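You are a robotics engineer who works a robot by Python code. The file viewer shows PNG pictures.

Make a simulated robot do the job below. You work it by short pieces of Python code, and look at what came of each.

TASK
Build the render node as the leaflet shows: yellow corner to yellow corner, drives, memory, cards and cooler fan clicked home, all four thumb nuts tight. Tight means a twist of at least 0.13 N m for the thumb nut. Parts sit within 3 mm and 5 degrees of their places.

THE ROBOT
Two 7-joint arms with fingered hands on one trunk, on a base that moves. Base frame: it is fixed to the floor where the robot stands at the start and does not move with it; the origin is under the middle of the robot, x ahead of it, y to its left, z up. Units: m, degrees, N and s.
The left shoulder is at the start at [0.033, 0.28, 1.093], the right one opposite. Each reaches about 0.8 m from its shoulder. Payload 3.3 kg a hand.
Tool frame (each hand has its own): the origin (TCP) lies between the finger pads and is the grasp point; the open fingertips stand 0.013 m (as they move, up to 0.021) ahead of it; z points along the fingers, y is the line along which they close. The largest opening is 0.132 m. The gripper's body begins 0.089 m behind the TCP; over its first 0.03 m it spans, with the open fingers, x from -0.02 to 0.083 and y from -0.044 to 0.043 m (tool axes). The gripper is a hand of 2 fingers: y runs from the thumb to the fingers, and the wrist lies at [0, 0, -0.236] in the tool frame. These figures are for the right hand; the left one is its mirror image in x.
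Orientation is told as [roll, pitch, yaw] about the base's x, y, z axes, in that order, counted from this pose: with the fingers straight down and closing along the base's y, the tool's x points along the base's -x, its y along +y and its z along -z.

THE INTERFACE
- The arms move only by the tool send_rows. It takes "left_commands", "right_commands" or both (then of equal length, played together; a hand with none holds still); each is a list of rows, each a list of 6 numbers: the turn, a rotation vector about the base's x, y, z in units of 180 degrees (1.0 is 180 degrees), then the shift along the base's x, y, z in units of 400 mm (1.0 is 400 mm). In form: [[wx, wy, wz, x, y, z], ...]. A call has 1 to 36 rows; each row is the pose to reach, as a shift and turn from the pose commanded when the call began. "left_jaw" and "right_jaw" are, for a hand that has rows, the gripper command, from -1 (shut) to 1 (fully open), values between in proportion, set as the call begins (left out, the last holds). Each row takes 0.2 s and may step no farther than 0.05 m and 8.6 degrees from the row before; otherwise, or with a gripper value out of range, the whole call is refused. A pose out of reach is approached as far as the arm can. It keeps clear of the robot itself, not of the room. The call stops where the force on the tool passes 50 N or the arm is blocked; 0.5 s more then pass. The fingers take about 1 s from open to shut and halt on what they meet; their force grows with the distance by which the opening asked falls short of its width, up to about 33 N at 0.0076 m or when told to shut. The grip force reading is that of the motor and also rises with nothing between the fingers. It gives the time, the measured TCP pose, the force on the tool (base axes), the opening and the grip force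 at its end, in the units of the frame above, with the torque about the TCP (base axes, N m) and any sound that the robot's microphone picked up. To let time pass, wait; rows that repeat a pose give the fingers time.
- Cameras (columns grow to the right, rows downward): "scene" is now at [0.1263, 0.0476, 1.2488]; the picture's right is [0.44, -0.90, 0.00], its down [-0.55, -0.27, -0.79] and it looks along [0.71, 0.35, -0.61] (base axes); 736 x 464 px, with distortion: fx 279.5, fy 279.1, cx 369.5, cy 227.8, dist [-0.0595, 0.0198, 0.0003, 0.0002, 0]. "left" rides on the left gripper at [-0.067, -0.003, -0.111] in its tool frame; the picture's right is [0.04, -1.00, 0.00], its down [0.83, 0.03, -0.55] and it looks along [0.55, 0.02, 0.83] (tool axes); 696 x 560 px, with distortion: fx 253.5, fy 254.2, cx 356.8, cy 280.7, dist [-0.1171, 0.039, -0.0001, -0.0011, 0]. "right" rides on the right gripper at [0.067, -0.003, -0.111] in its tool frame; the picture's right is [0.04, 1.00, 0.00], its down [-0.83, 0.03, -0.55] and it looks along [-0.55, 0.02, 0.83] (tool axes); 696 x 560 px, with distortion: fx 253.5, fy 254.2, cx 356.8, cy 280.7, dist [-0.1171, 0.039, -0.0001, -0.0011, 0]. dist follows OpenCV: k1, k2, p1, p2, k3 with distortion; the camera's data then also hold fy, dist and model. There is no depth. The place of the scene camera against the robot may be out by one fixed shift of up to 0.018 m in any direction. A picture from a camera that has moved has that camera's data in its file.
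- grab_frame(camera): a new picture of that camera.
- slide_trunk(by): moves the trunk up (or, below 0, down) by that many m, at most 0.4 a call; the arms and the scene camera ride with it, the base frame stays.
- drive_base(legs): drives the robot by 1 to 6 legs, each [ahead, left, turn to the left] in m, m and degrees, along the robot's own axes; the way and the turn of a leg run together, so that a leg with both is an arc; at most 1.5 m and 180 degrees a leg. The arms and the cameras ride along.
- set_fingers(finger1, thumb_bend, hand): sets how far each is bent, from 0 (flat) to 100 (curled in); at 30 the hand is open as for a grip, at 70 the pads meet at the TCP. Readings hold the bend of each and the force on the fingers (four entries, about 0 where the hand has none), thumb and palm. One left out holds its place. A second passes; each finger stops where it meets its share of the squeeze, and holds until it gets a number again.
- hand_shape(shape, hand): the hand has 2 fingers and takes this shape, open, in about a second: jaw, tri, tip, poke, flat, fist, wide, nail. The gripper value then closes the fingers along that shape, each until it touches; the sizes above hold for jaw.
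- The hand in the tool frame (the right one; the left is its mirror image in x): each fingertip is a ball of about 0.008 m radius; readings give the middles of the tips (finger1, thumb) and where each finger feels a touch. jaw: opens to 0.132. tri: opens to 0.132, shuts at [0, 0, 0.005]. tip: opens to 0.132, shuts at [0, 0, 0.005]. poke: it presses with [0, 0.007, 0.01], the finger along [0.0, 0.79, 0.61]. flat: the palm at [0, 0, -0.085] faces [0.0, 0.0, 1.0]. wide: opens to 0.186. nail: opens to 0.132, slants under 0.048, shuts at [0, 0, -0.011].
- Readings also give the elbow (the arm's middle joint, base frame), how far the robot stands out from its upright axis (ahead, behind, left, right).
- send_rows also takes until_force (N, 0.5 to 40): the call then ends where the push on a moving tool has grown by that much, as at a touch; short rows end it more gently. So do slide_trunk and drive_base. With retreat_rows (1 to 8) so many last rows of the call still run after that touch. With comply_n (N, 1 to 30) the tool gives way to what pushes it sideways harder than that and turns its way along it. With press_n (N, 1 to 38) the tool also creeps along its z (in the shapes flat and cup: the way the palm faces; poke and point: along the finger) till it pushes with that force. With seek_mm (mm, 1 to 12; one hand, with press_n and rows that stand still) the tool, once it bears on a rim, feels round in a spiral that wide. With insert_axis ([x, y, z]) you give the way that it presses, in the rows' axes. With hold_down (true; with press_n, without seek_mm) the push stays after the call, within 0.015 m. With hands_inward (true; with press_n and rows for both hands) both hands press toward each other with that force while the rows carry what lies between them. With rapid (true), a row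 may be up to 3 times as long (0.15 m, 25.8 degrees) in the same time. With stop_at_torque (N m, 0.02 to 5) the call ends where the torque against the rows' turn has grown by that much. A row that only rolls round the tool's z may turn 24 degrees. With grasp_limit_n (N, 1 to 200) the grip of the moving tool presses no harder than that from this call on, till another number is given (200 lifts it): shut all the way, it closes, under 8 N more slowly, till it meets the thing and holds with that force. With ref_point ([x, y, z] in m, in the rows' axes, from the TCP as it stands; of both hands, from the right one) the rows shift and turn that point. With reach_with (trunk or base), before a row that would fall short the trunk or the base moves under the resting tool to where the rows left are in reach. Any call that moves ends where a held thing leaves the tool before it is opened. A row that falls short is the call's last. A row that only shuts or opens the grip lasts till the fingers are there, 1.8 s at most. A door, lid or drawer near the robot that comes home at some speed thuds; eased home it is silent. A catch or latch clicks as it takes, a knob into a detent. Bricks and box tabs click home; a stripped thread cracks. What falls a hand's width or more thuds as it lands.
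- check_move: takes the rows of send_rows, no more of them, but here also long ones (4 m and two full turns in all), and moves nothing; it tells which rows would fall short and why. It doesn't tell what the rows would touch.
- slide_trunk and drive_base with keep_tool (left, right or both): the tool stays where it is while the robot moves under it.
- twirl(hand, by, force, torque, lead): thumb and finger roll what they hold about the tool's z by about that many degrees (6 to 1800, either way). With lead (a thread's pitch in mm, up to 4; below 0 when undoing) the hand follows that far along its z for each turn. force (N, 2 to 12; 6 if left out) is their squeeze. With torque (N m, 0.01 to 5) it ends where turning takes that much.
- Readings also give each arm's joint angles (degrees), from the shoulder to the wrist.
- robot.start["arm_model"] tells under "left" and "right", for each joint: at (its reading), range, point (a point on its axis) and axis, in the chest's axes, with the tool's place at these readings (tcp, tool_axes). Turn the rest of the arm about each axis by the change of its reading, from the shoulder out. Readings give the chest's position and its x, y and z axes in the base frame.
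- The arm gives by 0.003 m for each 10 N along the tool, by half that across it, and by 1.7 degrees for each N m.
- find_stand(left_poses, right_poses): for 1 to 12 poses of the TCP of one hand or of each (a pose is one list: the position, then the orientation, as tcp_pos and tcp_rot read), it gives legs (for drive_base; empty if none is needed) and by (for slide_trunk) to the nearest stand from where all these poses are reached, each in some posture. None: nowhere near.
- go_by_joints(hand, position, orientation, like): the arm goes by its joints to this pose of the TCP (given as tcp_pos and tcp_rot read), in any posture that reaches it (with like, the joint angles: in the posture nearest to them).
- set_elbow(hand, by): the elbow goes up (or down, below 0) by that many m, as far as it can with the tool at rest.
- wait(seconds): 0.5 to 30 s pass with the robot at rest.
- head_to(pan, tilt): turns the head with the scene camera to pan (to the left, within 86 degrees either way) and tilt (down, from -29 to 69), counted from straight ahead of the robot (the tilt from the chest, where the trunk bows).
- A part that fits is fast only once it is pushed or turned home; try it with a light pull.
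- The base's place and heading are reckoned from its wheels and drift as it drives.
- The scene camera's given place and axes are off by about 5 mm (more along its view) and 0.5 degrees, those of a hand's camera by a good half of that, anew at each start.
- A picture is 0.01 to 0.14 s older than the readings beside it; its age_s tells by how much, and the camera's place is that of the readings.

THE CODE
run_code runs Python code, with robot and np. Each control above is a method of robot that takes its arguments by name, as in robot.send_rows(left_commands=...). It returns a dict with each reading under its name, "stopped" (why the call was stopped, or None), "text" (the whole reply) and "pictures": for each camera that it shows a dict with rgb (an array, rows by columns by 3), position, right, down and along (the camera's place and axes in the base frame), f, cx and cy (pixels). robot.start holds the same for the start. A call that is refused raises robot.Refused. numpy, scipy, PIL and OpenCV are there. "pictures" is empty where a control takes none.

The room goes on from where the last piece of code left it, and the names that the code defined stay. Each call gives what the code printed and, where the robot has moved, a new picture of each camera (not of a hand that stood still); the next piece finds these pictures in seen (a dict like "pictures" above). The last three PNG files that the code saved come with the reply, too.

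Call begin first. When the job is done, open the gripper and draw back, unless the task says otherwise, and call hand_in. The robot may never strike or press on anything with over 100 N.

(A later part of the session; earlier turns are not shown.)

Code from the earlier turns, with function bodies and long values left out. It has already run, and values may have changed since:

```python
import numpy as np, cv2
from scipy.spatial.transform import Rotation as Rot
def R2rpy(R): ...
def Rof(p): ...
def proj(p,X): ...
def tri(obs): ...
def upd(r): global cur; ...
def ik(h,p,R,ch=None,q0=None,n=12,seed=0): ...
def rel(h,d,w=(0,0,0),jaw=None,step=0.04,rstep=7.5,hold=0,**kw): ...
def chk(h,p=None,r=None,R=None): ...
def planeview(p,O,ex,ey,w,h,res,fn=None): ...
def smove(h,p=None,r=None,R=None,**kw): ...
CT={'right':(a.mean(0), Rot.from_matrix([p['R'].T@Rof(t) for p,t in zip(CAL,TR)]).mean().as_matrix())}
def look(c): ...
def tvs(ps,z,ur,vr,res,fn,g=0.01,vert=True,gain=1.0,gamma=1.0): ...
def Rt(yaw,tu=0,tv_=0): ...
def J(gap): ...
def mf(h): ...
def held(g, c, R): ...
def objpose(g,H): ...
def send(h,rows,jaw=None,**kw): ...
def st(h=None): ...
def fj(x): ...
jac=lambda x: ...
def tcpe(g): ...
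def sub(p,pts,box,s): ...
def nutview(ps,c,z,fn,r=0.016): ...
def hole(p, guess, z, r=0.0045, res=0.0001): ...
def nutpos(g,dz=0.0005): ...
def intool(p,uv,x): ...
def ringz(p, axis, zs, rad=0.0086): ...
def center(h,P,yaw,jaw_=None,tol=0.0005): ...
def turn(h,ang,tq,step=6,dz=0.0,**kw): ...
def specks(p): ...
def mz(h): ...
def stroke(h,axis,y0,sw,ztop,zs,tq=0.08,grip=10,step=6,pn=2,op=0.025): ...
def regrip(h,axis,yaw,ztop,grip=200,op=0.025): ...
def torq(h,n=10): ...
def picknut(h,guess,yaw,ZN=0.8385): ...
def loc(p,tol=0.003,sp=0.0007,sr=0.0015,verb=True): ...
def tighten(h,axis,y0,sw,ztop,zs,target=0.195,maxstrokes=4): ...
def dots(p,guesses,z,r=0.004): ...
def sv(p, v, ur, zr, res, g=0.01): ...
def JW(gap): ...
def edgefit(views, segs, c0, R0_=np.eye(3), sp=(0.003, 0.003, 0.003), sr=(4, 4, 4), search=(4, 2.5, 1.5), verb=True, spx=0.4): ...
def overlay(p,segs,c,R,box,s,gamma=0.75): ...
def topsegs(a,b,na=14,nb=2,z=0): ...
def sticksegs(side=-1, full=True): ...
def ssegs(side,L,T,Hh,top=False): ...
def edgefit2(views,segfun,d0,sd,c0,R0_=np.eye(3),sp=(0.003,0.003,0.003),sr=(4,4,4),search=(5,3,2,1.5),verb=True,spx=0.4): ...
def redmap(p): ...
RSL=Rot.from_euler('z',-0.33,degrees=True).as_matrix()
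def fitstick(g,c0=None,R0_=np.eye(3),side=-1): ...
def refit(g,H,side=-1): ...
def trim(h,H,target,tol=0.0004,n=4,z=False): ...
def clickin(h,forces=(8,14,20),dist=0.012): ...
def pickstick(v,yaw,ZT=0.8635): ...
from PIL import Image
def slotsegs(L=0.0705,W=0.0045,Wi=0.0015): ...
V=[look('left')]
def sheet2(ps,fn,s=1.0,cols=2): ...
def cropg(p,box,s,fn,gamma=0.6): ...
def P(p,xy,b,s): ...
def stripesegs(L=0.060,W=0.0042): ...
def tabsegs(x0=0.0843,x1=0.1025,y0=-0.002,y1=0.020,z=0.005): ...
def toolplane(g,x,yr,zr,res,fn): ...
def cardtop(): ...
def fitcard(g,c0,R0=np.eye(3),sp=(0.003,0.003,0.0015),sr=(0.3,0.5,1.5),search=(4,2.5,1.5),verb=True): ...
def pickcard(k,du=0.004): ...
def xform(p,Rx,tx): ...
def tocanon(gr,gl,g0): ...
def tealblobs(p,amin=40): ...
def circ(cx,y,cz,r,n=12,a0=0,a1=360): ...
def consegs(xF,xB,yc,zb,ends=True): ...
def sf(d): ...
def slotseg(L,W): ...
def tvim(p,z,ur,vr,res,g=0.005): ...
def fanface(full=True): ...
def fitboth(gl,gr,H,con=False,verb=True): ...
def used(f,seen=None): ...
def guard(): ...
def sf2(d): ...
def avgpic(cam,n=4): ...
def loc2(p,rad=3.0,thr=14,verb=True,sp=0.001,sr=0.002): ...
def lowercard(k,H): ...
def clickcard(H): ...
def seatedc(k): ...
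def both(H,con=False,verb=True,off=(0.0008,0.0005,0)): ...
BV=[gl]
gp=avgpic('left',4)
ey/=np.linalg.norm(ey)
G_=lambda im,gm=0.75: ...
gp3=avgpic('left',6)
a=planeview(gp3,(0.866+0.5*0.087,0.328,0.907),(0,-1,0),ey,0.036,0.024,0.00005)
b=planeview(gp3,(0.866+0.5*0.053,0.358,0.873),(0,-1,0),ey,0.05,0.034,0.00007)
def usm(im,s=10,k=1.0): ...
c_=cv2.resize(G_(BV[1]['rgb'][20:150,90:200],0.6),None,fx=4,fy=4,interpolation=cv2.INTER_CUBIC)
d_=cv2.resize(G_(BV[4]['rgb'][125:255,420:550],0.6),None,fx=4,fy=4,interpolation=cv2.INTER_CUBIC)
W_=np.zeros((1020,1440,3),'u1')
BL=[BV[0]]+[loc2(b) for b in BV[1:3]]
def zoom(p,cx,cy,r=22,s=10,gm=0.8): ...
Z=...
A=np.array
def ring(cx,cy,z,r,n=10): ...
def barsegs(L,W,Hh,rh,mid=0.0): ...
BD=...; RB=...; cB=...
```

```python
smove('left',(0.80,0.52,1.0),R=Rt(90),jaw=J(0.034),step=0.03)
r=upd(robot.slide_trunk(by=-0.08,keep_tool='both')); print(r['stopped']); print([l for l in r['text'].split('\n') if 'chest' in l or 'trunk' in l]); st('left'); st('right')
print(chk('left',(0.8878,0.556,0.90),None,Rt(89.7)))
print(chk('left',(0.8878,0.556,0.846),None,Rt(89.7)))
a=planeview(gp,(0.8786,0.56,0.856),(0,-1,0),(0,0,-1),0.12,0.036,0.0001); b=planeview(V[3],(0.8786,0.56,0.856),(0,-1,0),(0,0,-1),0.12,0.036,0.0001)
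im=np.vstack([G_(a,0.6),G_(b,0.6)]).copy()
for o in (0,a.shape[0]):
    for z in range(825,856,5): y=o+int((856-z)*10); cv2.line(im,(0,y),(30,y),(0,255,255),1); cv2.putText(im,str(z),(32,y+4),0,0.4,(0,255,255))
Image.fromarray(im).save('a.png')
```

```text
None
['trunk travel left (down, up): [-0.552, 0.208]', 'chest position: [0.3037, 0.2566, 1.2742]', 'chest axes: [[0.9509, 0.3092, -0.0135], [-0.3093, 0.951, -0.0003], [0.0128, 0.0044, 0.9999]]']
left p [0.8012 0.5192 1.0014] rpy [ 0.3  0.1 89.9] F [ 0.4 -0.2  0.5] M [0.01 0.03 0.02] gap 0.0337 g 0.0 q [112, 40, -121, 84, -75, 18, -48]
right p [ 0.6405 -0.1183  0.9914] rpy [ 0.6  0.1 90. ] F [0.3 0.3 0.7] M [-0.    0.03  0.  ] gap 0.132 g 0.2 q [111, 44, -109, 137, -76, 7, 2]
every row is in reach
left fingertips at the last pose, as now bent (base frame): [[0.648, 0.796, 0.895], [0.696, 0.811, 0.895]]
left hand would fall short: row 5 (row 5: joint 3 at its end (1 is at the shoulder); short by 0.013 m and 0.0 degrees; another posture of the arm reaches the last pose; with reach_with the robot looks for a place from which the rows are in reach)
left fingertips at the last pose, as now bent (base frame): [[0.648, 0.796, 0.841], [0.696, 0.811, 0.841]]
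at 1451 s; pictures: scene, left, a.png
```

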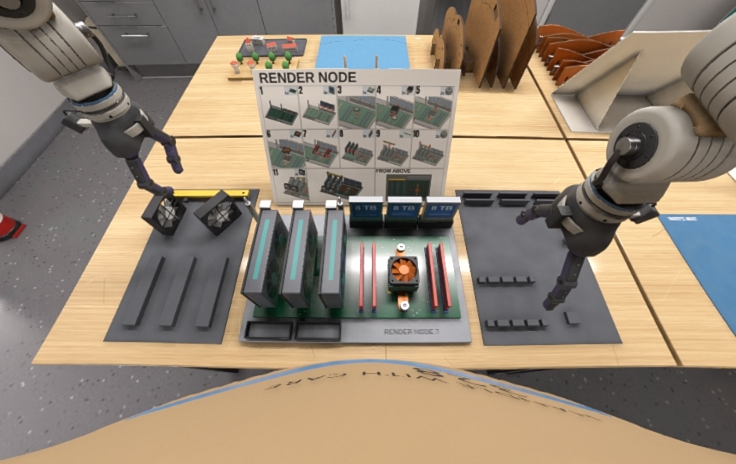

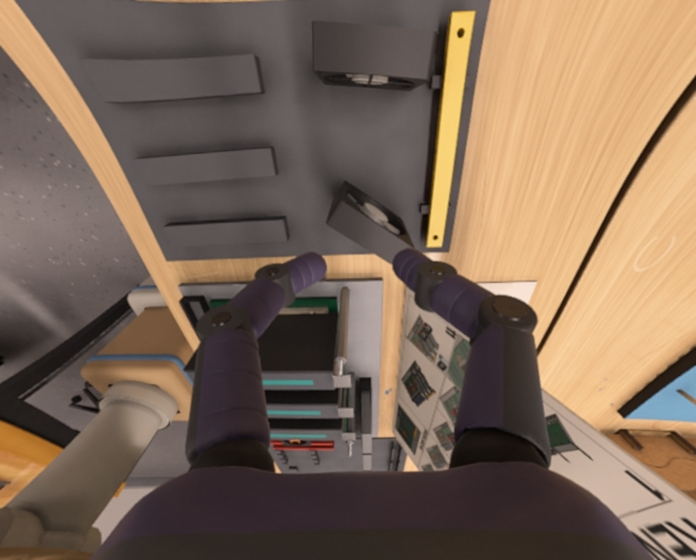

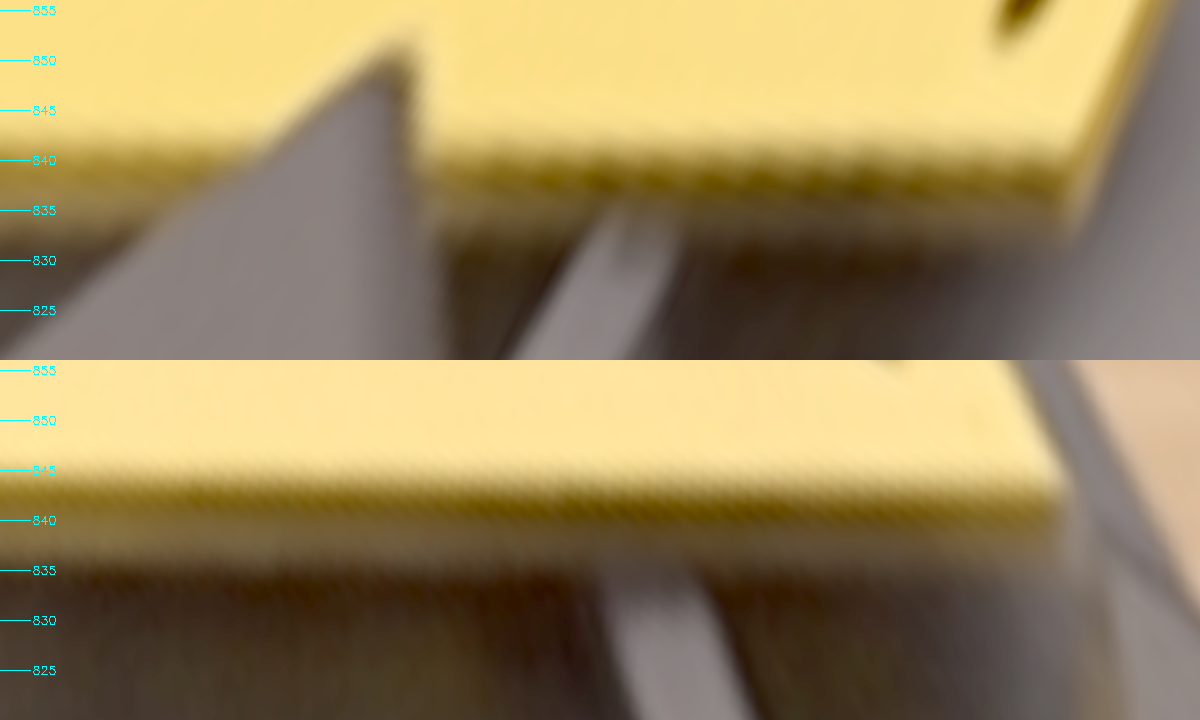

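```python
smove('left',(0.8878,0.556,0.97),R=Rt(89.7),step=0.02,hold=2); st('left')
print([l for l in upd(robot.wait(seconds=0.5))['text'].split('\n') if 'elbow' in l])
for s_ in ik('left',np.array((0.8878,0.556,0.846)),Rt(89.7))[:8]: print(s_)
print(chk('left',(0.8878,0.556,0.846),None,Rt(89.7)))
g=look('left'); BV.append(g)
c,R,_=edgefit2([g],lambda d:[barsegs(*BD)],(0,),(1,),cB,RB,sr=(0.3,0.3,1),verb=False); print(c)
```

```text
left p [0.8878 0.5558 0.9693] rpy [ 0.   0.1 89.9] F [-0.3  0.2 -0.6] M [-0.01  0.   -0.01] gap 0.0337 g 0.1 q [98, 17, -142, 31, -66, 46, -70]
['left_elbow: [0.4802, 0.6783, 1.2922]', 'right_elbow: [0.6706, -0.1093, 1.3447]']
(np.float64(0.0), np.float64(20.7), array([ 60.,   8.,  10.,  23.,  29., -81., 139.]))
(np.float64(0.0), np.float64(20.7), array([ 60.,   8.,  10.,  23.,  29., -81., 139.]))
(np.float64(0.0), np.float64(20.7), array([ 60.,   8.,  10.,  23.,  29., -81., 139.]))
(np.float64(0.0), np.float64(20.7), array([ 60.,   8.,  10.,  23.,  29., -81., 139.]))
(np.float64(0.0), np.float64(7.0), array([  60.,   17.,    3.,   19.,  -32.,  -78., -165.]))
(np.float64(0.0), np.float64(7.0), array([  60.,   17.,    3.,   19.,  -32.,  -78., -165.]))
(np.float64(0.0), np.float64(7.0), array([  60.,   17.,    3.,   19.,  -32.,  -78., -165.]))
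(np.float64(0.067), np.float64(0.0), array([  80.,   14., -147.,   19.,  -46.,   47.,  -59.]))
left hand would fall short: row 4 (row 4: joint 3 at its end (1 is at the shoulder); short by 0.026 m and 0.0 degrees; another posture of the arm reaches the last pose; with reach_with the robot looks for a place from which the rows are in reach)
left fingertips at the last pose, as now bent (base frame): [[0.648, 0.796, 0.841], [0.696, 0.811, 0.842]]
[0.8882 0.5555 0.8451]
at 1453 s; pictures: scene, left
```

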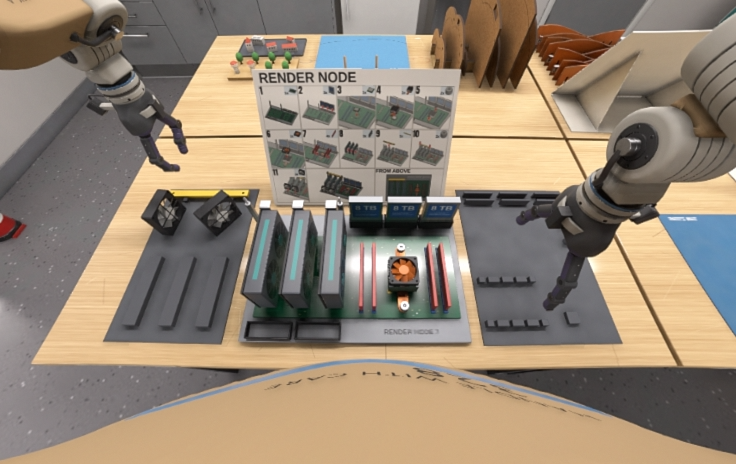

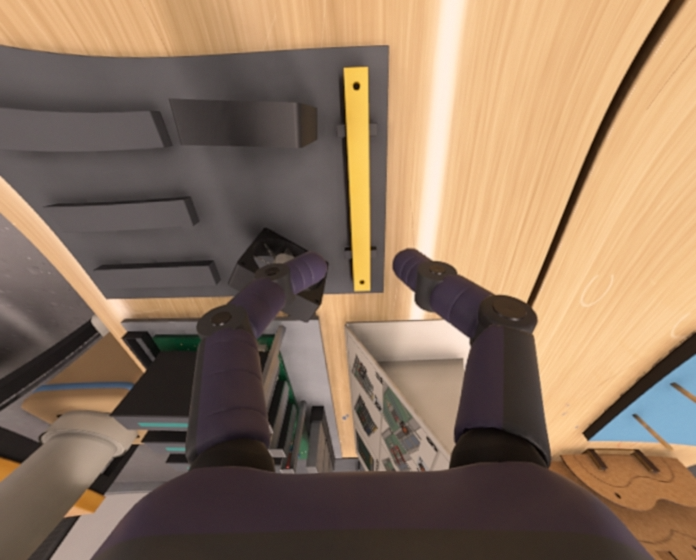

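```python
smove('right',(0.66,-0.12,0.98),R=Rt(160,0,25),step=0.03,hold=2); st('right')
gq=look('right'); print(gq['position'],gq['along'])
Image.fromarray(cv2.resize(G_(gq['rgb'],0.7),None,fx=1.8,fy=1.8,interpolation=cv2.INTER_CUBIC)).save('a.png')
```

```text
right p [ 0.6607 -0.1185  0.9808] rpy [  9.1 -23.3 157.9] F [ 0.3  1.3 -0.1] M [ 0.01 -0.01  0.03] gap 0.132 g 0.0 q [111, 29, -125, 101, -72, 36, -94]
[ 0.7659 -0.1422  1.0546] [-0.8298  0.1709 -0.5313]
at 1457 s; pictures: scene, right, a.png
```

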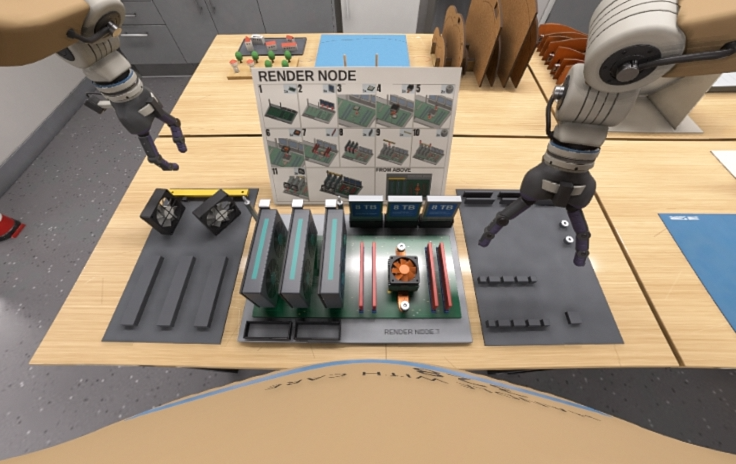

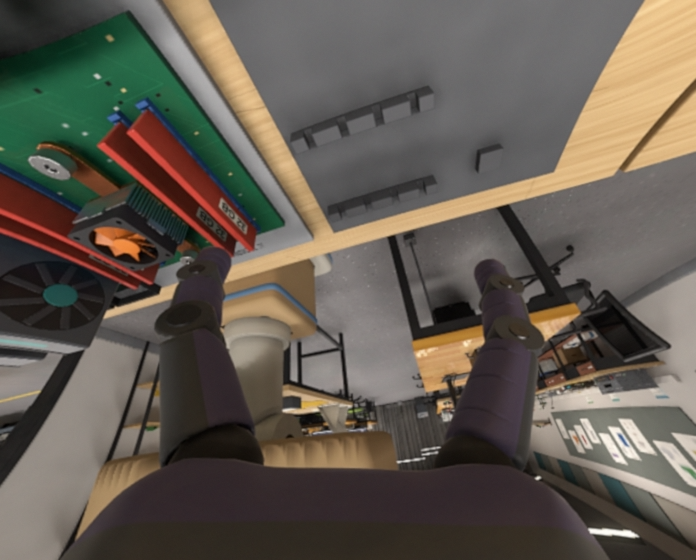

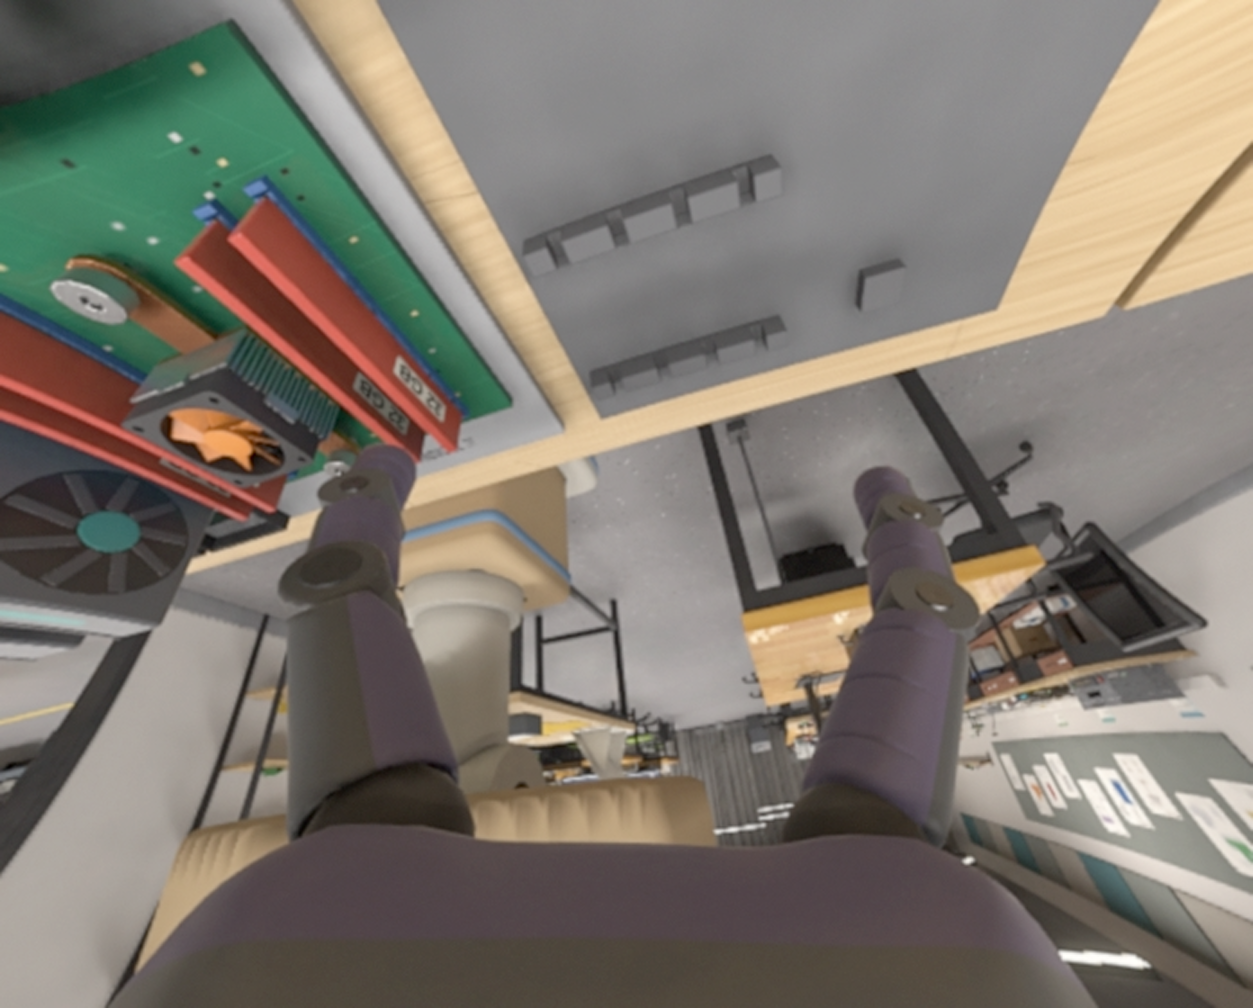

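```python
smove('right',(0.68,-0.16,0.95),R=Rt(90),step=0.03)
smove('left',(0.87,0.556,0.95),R=Rt(89.7),step=0.02)
r=upd(robot.slide_trunk(by=-0.09,keep_tool='both')); print(r['stopped']); print([l for l in r['text'].split('\n') if 'chest' in l or 'trunk' in l]); st('left'); st('right')
print(chk('left',(0.8878,0.556,0.90),None,Rt(89.7)))
print(chk('left',(0.8878,0.556,0.846),None,Rt(89.7)))
```

```text
None
['trunk travel left (down, up): [-0.462, 0.298]', 'chest position: [0.3068, 0.2572, 1.1843]', 'chest axes: [[0.9505, 0.3091, -0.0328], [-0.3093, 0.951, 0.0001], [0.0312, 0.0101, 0.9995]]']
left p [0.8695 0.5564 0.9505] rpy [-0.1  0.  89.4] F [-0.4 -0.2 -0.8] M [-0.01 -0.01 -0.02] gap 0.0337 g 0.1 q [111, 24, -132, 44, -80, 36, -74]
right p [ 0.6796 -0.1627  0.9504] rpy [-0.  -0.2 90.4] F [-0.1  0.   0.2] M [ 0.01 -0.01  0.  ] gap 0.132 g 0.0 q [125, 50, -116, 128, -77, 17, -15]
every row is in reach
left fingertips at the last pose, as now bent (base frame): [[0.648, 0.795, 0.894], [0.696, 0.811, 0.895]]
every row is in reach
left fingertips at the last pose, as now bent (base frame): [[0.648, 0.795, 0.84], [0.696, 0.811, 0.841]]
at 1464 s; pictures: scene, right, left
```

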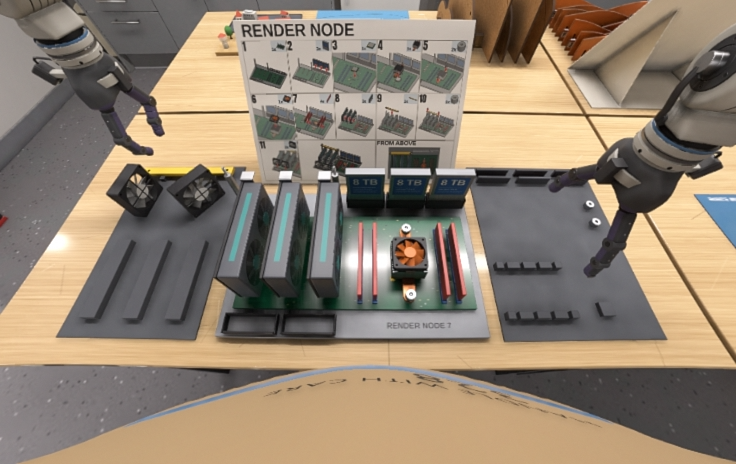

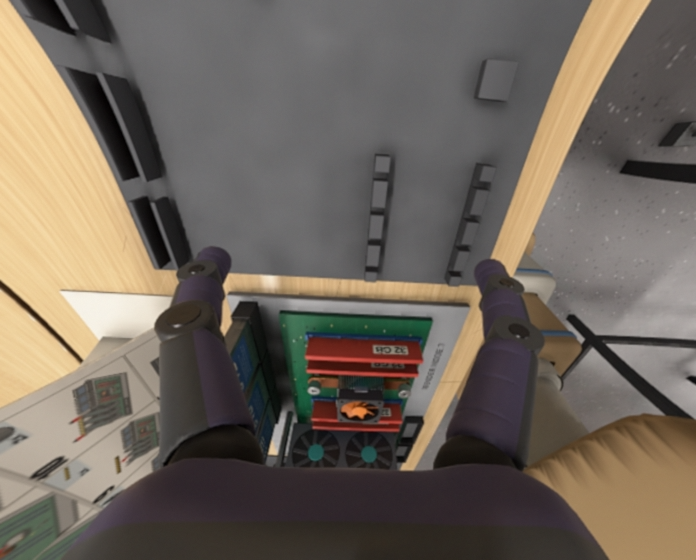

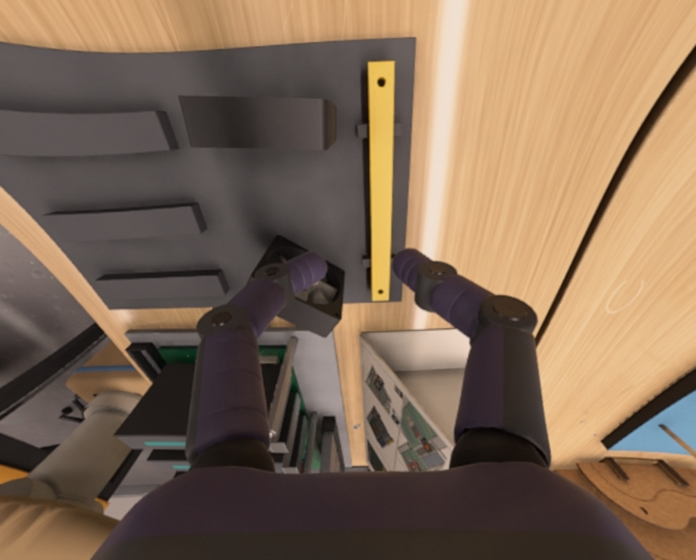

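```python
def barsegs2(mid=0.014):
    L,W,Hh,rh=BD; return barsegs(L,W,Hh,rh,mid)
def fitbar(g,c0,Rg,sp=(0.003,0.003,0.002),sr=(0.3,0.3,1.5),mid=0.014,verb=False,search=(4,2.5,1.5)):
    c,R,_=edgefit2([g],lambda d:[barsegs2(mid)],(0,),(1,),c0,Rg,sp=sp,sr=sr,search=search,verb=verb); print('bar',c,np.degrees(Rot.from_matrix(R).as_rotvec()).round(2)); return c,R
def hyaw(g): return R2rpy(Rof(g)@CT[g['cam']][1].T)
smove('left',(0.8878,0.5556,0.90),R=Rt(89.7),step=0.01,hold=2,until_force=3)
g=look('left'); c,R=fitbar(g,cB,RB)
rel('left',np.r_[c[:2],0.865]-tcpe(g),step=0.006,hold=2,until_force=3)
g=look('left'); c,R=fitbar(g,c,R); print(hyaw(g))
w=np.degrees(Rot.from_matrix(R@Rt(90)@(Rof(g)@CT['left'][1].T).T).as_rotvec())
rel('left',c+[0,0,0.001]-tcpe(g),(0,0,w[2]),step=0.003,hold=2,until_force=3)
g=look('left'); c,R=fitbar(g,c,R,verb=True); e=c+[0,0,0.001]-tcpe(g); print('err',(e*1000).round(1),w); st('left')
Image.fromarray(overlay(g,barsegs2(),c,R,(250,0,470,420),3)).save('a.png')
```

```text
bar [0.8877 0.5554 0.8449] [-0.11  0.01 -0.29]
bar [0.889  0.5565 0.8438] [-0.34  0.02 -0.35]
[ 0.1174 -0.0312 89.8777]
fit c [0.8876 0.5556 0.8435] rot [-0.87  0.01 -0.28] dims [0.] res [{0: 0.2, 1: 0.2, 2: -0.1, 3: -0.1, 5: 0.2, 6: 0.8, 7: -1.4, 8: -2.0, 9: -0.9, 10: 1.3, 11: -0.7, 12: -0.2, 13: -0.1, 14: -0.6, 15: -1.1, 16: 0.1, 17: 0.3, 18: 0.3, 19: 0.5, 20: 0.4, 21: 0.0, 22: 0.2, 23: 0.0, 24: -0.2, 25: -0.3}]
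bar [0.8876 0.5556 0.8435] [-0.87  0.01 -0.28]
err [-0.6 -0.5 -0.7] [-0.3721 -0.0973 -0.2298]
left p [0.8889 0.5563 0.8457] rpy [ 0.1  0.  89.9] F [0.3 0.  0. ] M [-0.04 -0.01 -0.04] gap 0.0337 g 0.0 q [96, 18, -142, 31, -62, 44, -67]
at 1470 s; pictures: scene, left, a.png
```

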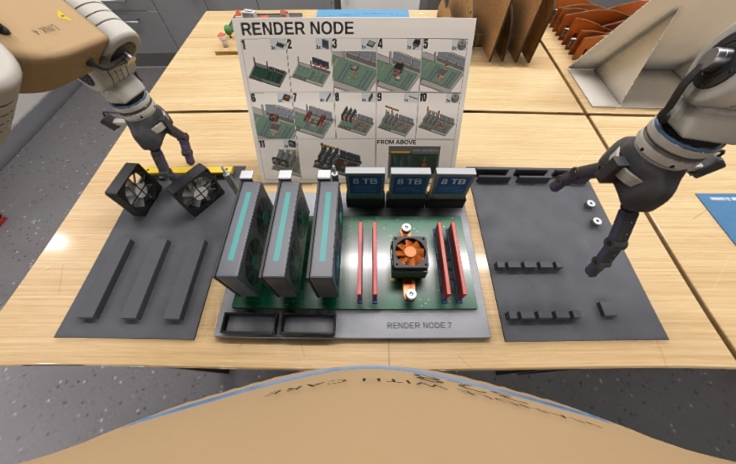

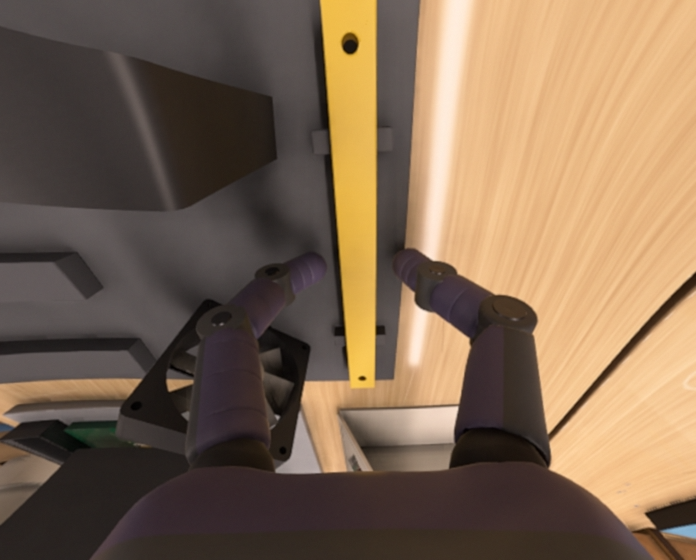

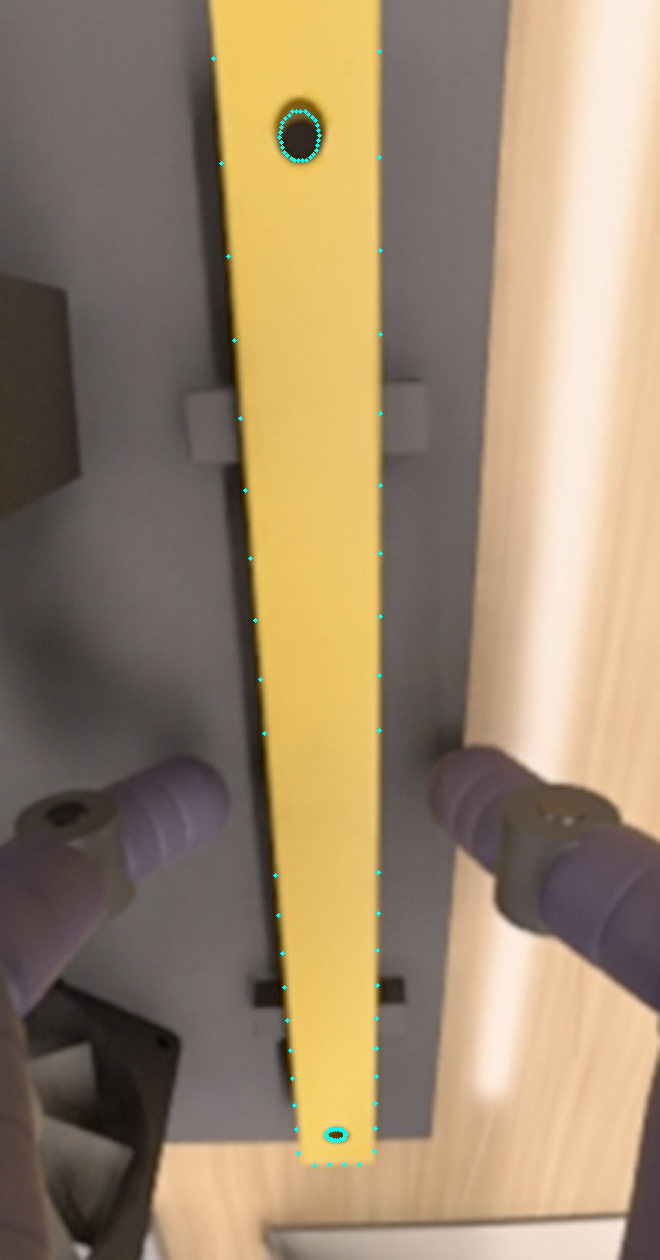

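```python
gb0=avgpic('left',3); BV.append(gb0); Hs=held(g,c,R)
send('left',[[0]*6]*3,jaw=J(0.025))
send('left',[[0]*6]*5,jaw=J(0.008),grasp_limit_n=25); st('left')
g=look('left'); c1,R1=fitbar(g,c,R,sr=(1,3,1.5),mid=0.02)
rel('left',(0,0,0.012),step=0.002,hold=2); st('left'); print(mf('left'))
g=look('left'); c,R=fitbar(g,c1+[0,0,0.012],R1,sr=(2,3,1.5),mid=0.02); H=held(g,c,R)
Image.fromarray(overlay(g,barsegs2(0.02),c,R,(250,0,470,420),3)).save('a.png')
```

```text
left p [0.8889 0.5565 0.8456] rpy [ 0.1  0.  89.9] F [ 0.8  0.4 -0.4] M [-0.01  0.03 -0.01] gap 0.0173 g 25.1 q [96, 18, -142, 31, -62, 44, -67]
bar [0.8889 0.5554 0.8434] [-0.73  0.87 -0.23]
left p [0.89   0.5564 0.857 ] rpy [ 0.1  0.  89.9] F [0.3 0.4 0.4] M [-0.02 -0.02 -0.03] gap 0.0173 g 25.1 q [98, 18, -142, 32, -63, 45, -68]
[-0.1053  0.1289 -0.64  ]
bar [0.8905 0.5557 0.8564] [-0.73  2.05 -0.21]
at 1475 s; pictures: scene, left, a.png
```

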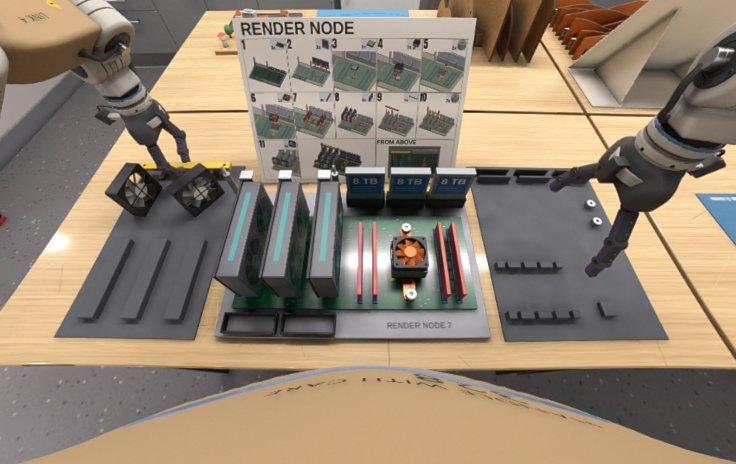

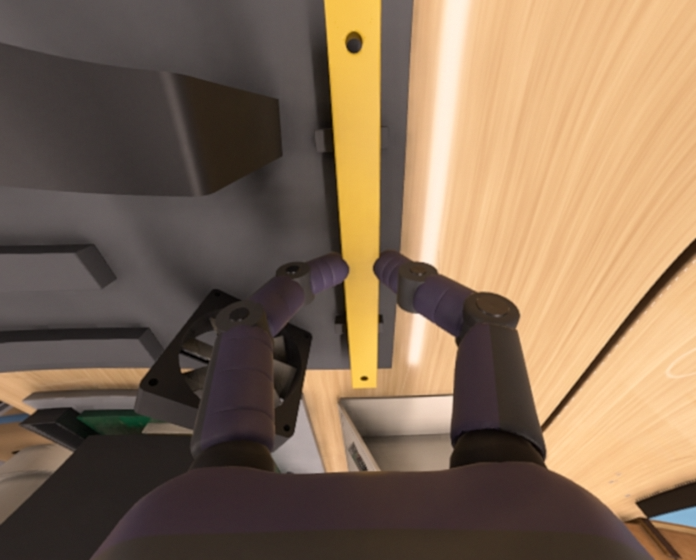

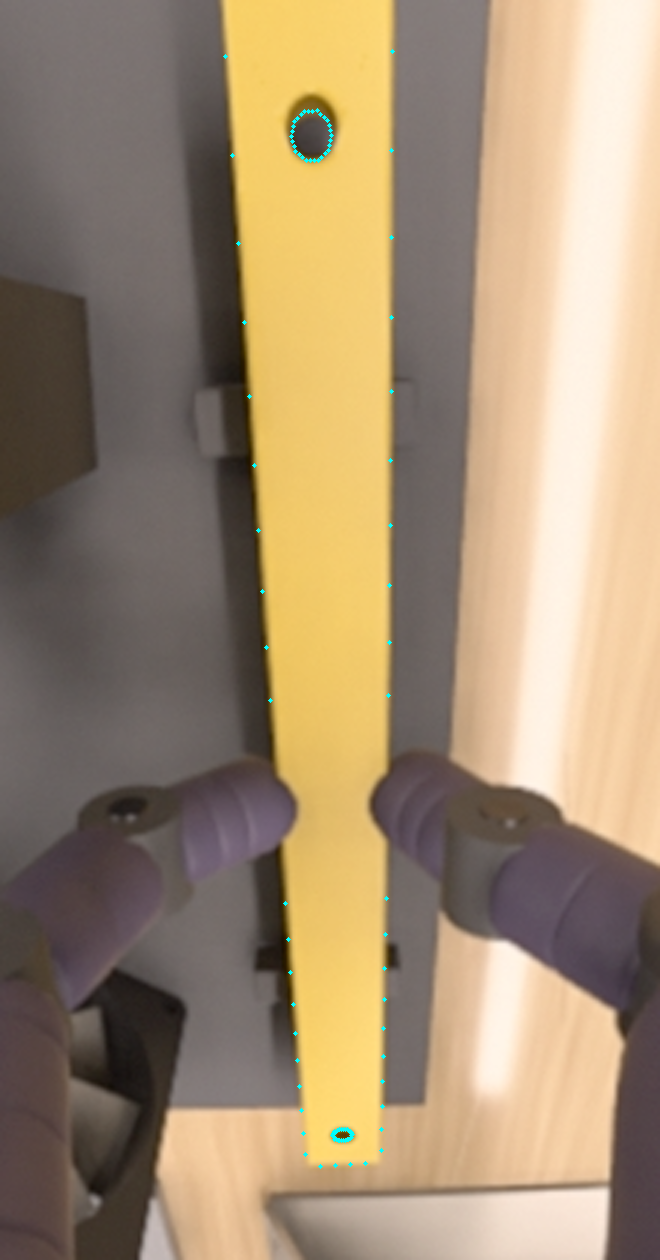

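```python
r=upd(robot.wait(seconds=1.0)); print('\n'.join(l for l in r['text'].split('\n') if 'left' in l))
g=look('left'); c,R=fitbar(g,c,R,sr=(2,3,1.5),mid=0.02); print(tcpe(g))
Image.fromarray(np.hstack([zoom(g,362,266,40,8),zoom(gb0,362,266,40,8)])).save('a.png')
```

```text
left_tcp_pos: [0.6745, 0.8041, 0.8569]
left_tcp_rot: [0.1, 0.0, 107.9]
left_contact_force: [-0.5, -0.3, -1.3]
left_mean force: [0.19, 0.16, -0.68]
left_moment: [-0.03, 0.02, 0.01]
left_finger_gap: 0.0173
left_grasp_force: 24.9
left_shape: jaw
left_bend: [68.0, 65.0]
left_finger forces: [21.2, 0.0, 0.0, 0.1, 21.3, 0.0]
left_fingertips: [[0.0003, 0.0135, 0.0041], [0.0003, -0.015, 0.0042]]
left_touch: [[-0.0005, 0.0086, 0.0046], [-0.0002, -0.0105, 0.0042]]
left_joint angles: [97.9, 17.6, -142.2, 31.9, -63.3, 44.7, -67.5]
left_elbow: [0.4832, 0.6825, 1.1899]
trunk travel left (down, up): [-0.462, 0.298]
bar [0.8904 0.5553 0.8561] [-0.78  1.97 -0.21]
[0.8895 0.5562 0.8578]
at 1476 s; pictures: scene, a.png
```

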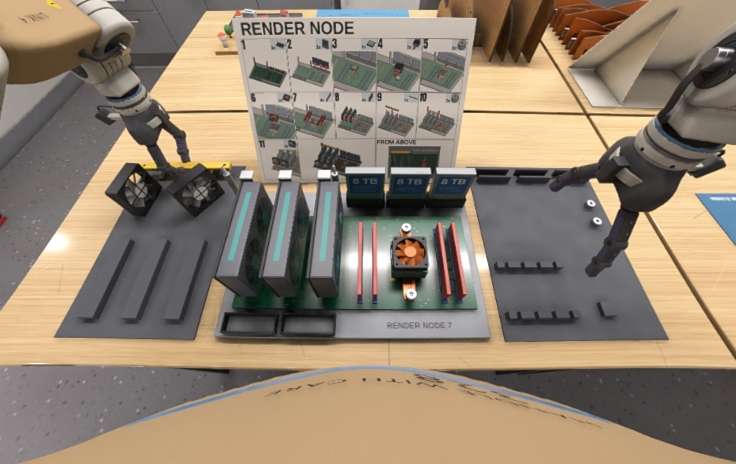

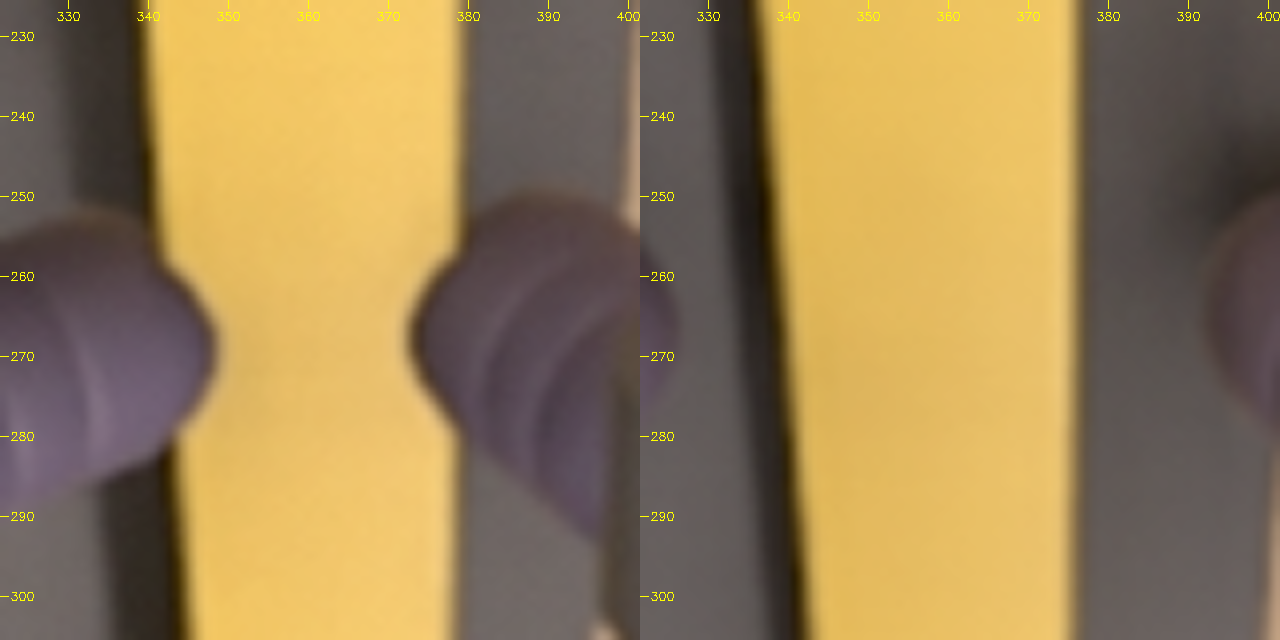

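```python
H=held(g,c,R)
smove('left',(0.886,0.556,0.94),R=Rt(89.7),step=0.012)
smove('left',(0.82,0.54,0.98),R=Rt(89.7),step=0.015)
r=upd(robot.slide_trunk(by=0.17,keep_tool='both')); print(r['stopped']); print([l for l in r['text'].split('\n') if 'chest p' in l]); st('left'); st('right')
smove('left',(0.81,0.50,1.005),R=Rt(89.7),step=0.015)
smove('left',(0.80,0.296,1.005),R=Rt(89.7),step=0.02,hold=2); st('left')
g=avgpic('left',2); c,R=objpose(g,H); print(c); c,R=fitbar(g,c,R,sr=(2,3,1.5),mid=0.02); H=held(g,c,R)
for p,R_ in [((0.70,0.10,1.0),Rt(60,40)),((0.72,0.12,0.99),Rt(60,45))]: print(chk('right',p,None,R_)[:150])
```

```text
None
['chest position: [0.3035, 0.2558, 1.3508]']
left p [0.8193 0.5396 0.9778] rpy [ 0.1 -0.2 89.5] F [ 0.1 -0.3 -1.3] M [ 0.01 -0.01 -0.03] gap 0.0173 g 25.2 q [100, 35, -131, 71, -58, 18, -52]
right p [ 0.679  -0.1625  0.9493] rpy [ 0.1 -0.2 90.4] F [ 1.2  0.4 -0.3] M [-0.01 -0.02  0.  ] gap 0.132 g 0.1 q [97, 45, -126, 116, -59, -9, -23]
left p [0.8015 0.2937 1.006 ] rpy [-0.2  0.2 89.6] F [1.  0.4 0.2] M [-0.01  0.03  0.01] gap 0.0175 g 25.4 q [97, 8, -113, 76, -70, 11, -23]
[0.8026 0.2934 1.0042]
bar [0.8025 0.2938 1.0042] [-0.73 10.56 -0.6 ]
every row is in reach
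right fingertips at the last pose, as now bent (base frame): [[0.564, 0.324, 1.021], [0.703, 0.309, 0.974]]
every row is in reach
right fingertips at the last pose, as now bent (base frame): [[0.577, 0.347, 1.014], [0.715, 0.337, 0.962]]
at 1488 s; pictures: scene, left
```

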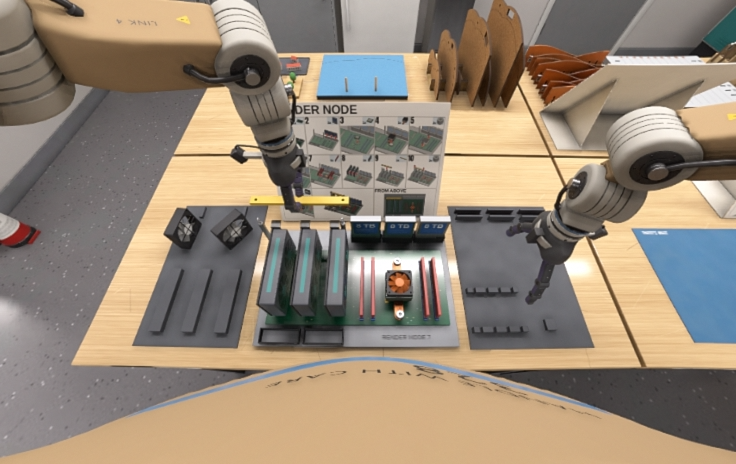

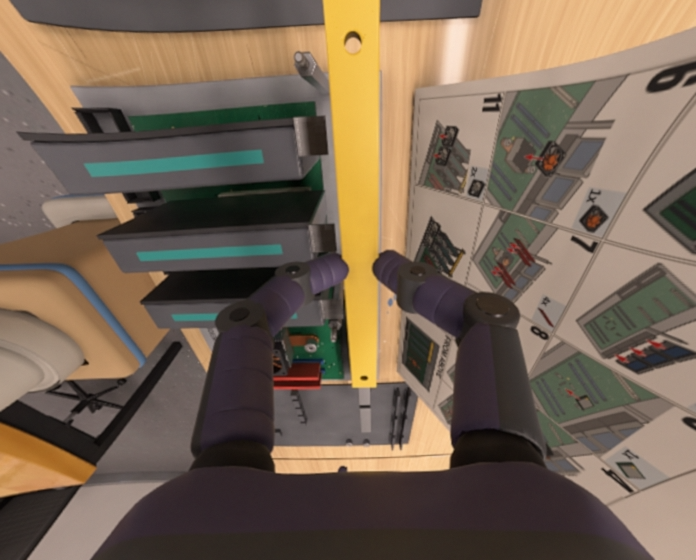

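```python
smove('right',(0.72,-0.02,1.01),R=Rt(90,25),step=0.025); st('right')
smove('right',(0.77,0.13,0.985),R=Rt(90,45),step=0.02,hold=2); st('right')
gr=avgpic('right',3); gl=avgpic('left',3); print(gr['position'])
cropg(gr,(270,240,420,380),7,'a.png',0.8)
Image.fromarray(np.hstack([zoom(gl,306,64,24,12),zoom(gl,335,328,24,12)])).save('b.png')
```

```text
right p [ 0.7198 -0.0177  1.0108] rpy [  0.  -24.8  90. ] F [-0.4  0.2  1.1] M [ 0.03 -0.02  0.01] gap 0.132 g 0.0 q [97, 42, -115, 111, -46, 6, -22]
right p [0.7709 0.1296 0.9856] rpy [ -0.3 -44.7  90.2] F [ 0.5 -0.3  0. ] M [-0.    0.02  0.01] gap 0.132 g 0.0 q [79, 26, -107, 87, -28, 12, -28]
[0.771  0.0028 1.0176]
at 1493 s; pictures: scene, right, a.png, b.png
```

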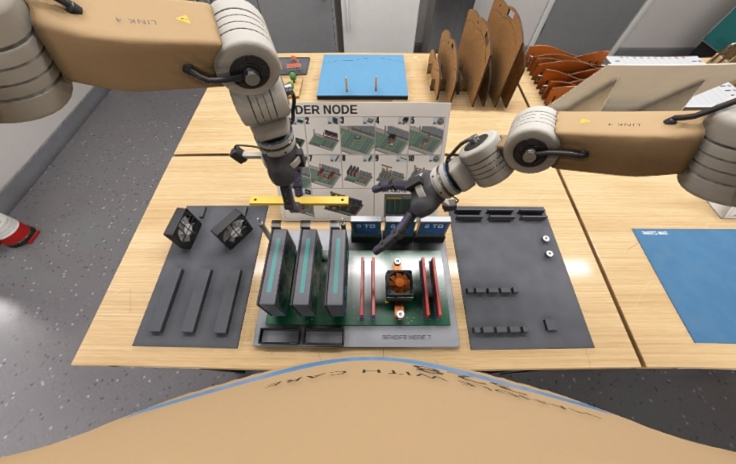

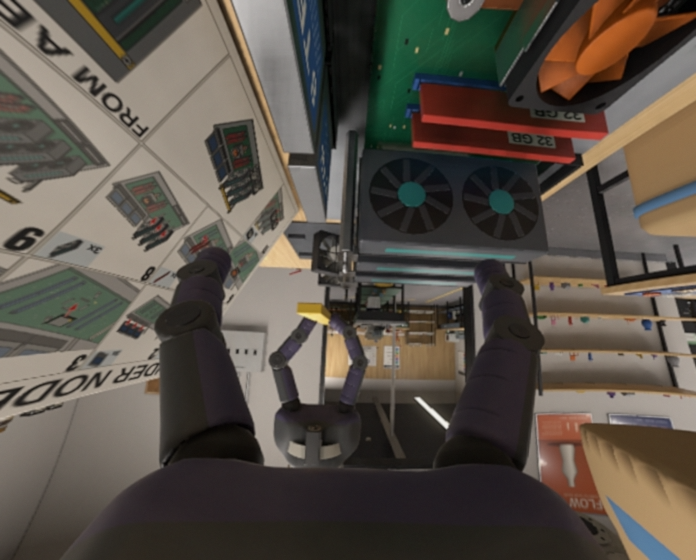

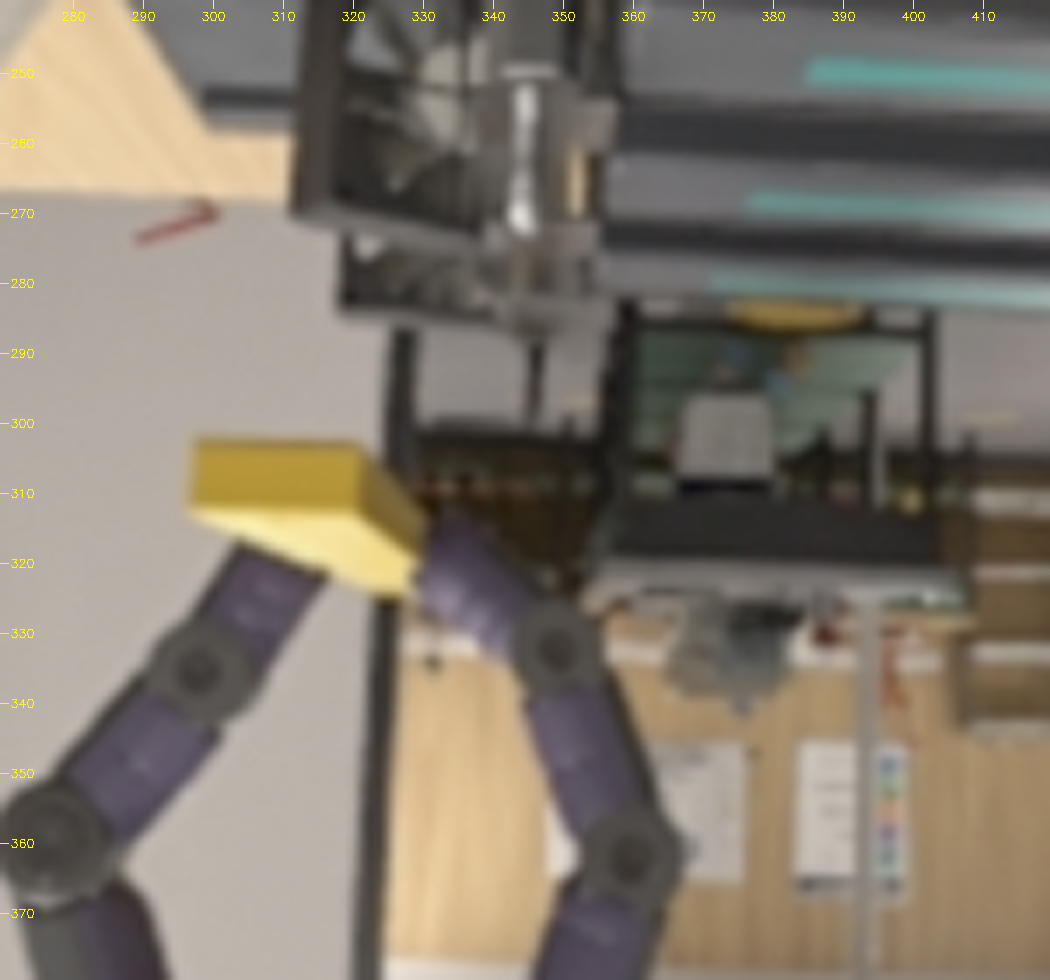

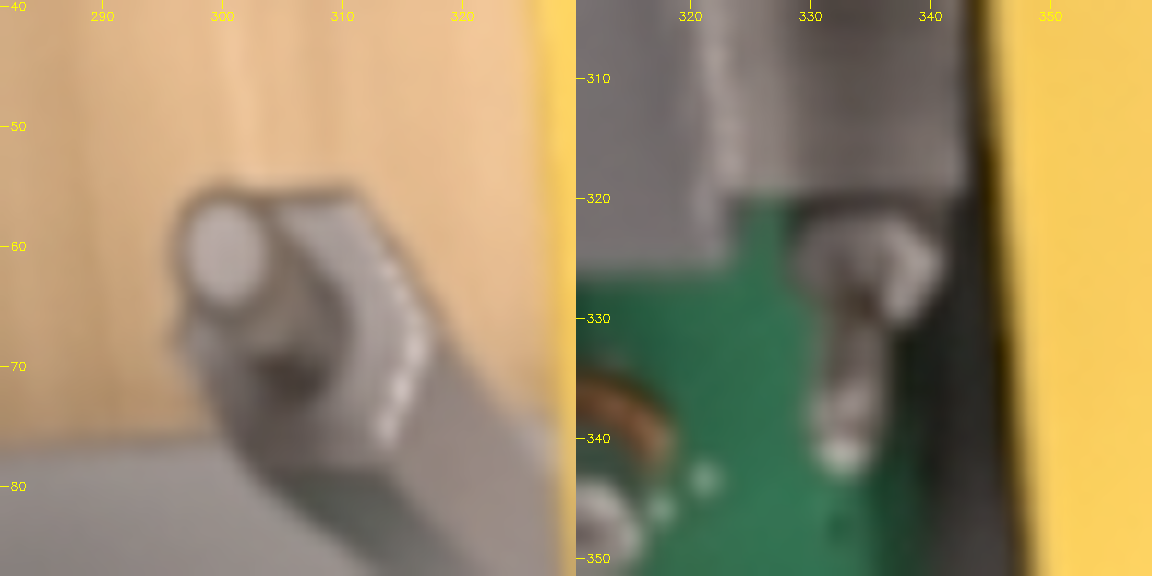

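```python
def holectr(p,X,R=np.eye(3),r=0.0048,thr=28):
    # centroid of the non-yellow patch in the bar's top plane
    for it in range(2):
        s=np.arange(-r,r+1e-9,0.0001); a,b=np.meshgrid(s,s); Q=X+a[...,None]*R[:,0]+b[...,None]*R[:,1]
        uv=proj(p,Q.reshape(-1,3)).reshape(a.shape+(2,)).astype('f4'); im=cv2.remap(p['rgb'].astype('f4'),uv[...,0],uv[...,1],cv2.INTER_CUBIC)
        rr=np.hypot(a,b); bg=np.median(im[(rr>r*0.88)&(rr<r)],0); d=np.linalg.norm(im-bg,axis=2)
        m=((d>thr)&(rr<r)).astype('u1'); cs,_=cv2.findContours(m,cv2.RETR_EXTERNAL,cv2.CHAIN_APPROX_NONE); cn=cv2.convexHull(max(cs,key=cv2.contourArea)); M=cv2.moments(cn)
        X=X+(s[0]+M['m10']/M['m00']*0.0001)*R[:,0]+(s[0]+M['m01']/M['m00']*0.0001)*R[:,1]
    return X,np.sqrt(M['m00']/np.pi)*0.0001
obs={1:[],-1:[]}
for p in [BV[3],BV[4],BV[5],BV[6],gb0]:
    for sg in (1,-1):
        X,rad=holectr(p,np.r_[(cB+RB@[0,sg*0.0905,0])[:2],0.8448]); obs[sg].append((p,proj(p,X))); print(X,round(rad*1000,2),end=' | ')
    print()
hl,hr=tri(obs[1]),tri(obs[-1]); print(hl,hr,np.linalg.norm(hl[0]-hr[0]))
rel('left',(-0.005,0.002,-0.020),step=0.005,hold=2,until_force=2); st('left')
gl=avgpic('left',3); gr=avgpic('right',3)
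Image.fromarray(np.hstack([zoom(gl,316,52,24,12),zoom(gl,339,352,24,12)])).save('b.png')
print(proj(gl,A([[0.777,0.3873,0.9703],[0.7759,0.2052,0.9703]])))
```

```text
[0.8883 0.6463 0.8448] 3.49 | [0.8875 0.4654 0.8448] 3.61 | 
[0.8886 0.6458 0.8448] 3.54 | [0.8878 0.4646 0.8448] 3.56 | 
[0.8888 0.6461 0.8448] 3.55 | [0.888  0.4656 0.8448] 3.7 | 
[0.8887 0.6458 0.8448] 3.48 | [0.8878 0.4651 0.8448] 3.7 | 
[0.8882 0.6456 0.8448] 3.26 | [0.8873 0.4651 0.8448] 3.61 | 
(array([0.8884, 0.6457, 0.8458]), [0.0003, 0.0001, 0.0003, 0.0003, 0.0004]) (array([0.8877, 0.4653, 0.8451]), [0.0002, 0.0005, 0.0005, 0.0002, 0.0003]) 0.18035637330076754
left p [0.7971 0.2971 0.9865] rpy [-0.1  0.  89.9] F [ 0.3 -0.6 -1.3] M [-0.02  0.01  0.03] gap 0.0174 g 24.6 q [95, 9, -115, 76, -68, 10, -22]
[[301.2565  56.2229]
 [336.0589 362.1786]]
at 1494 s; pictures: scene, left, b.png
```

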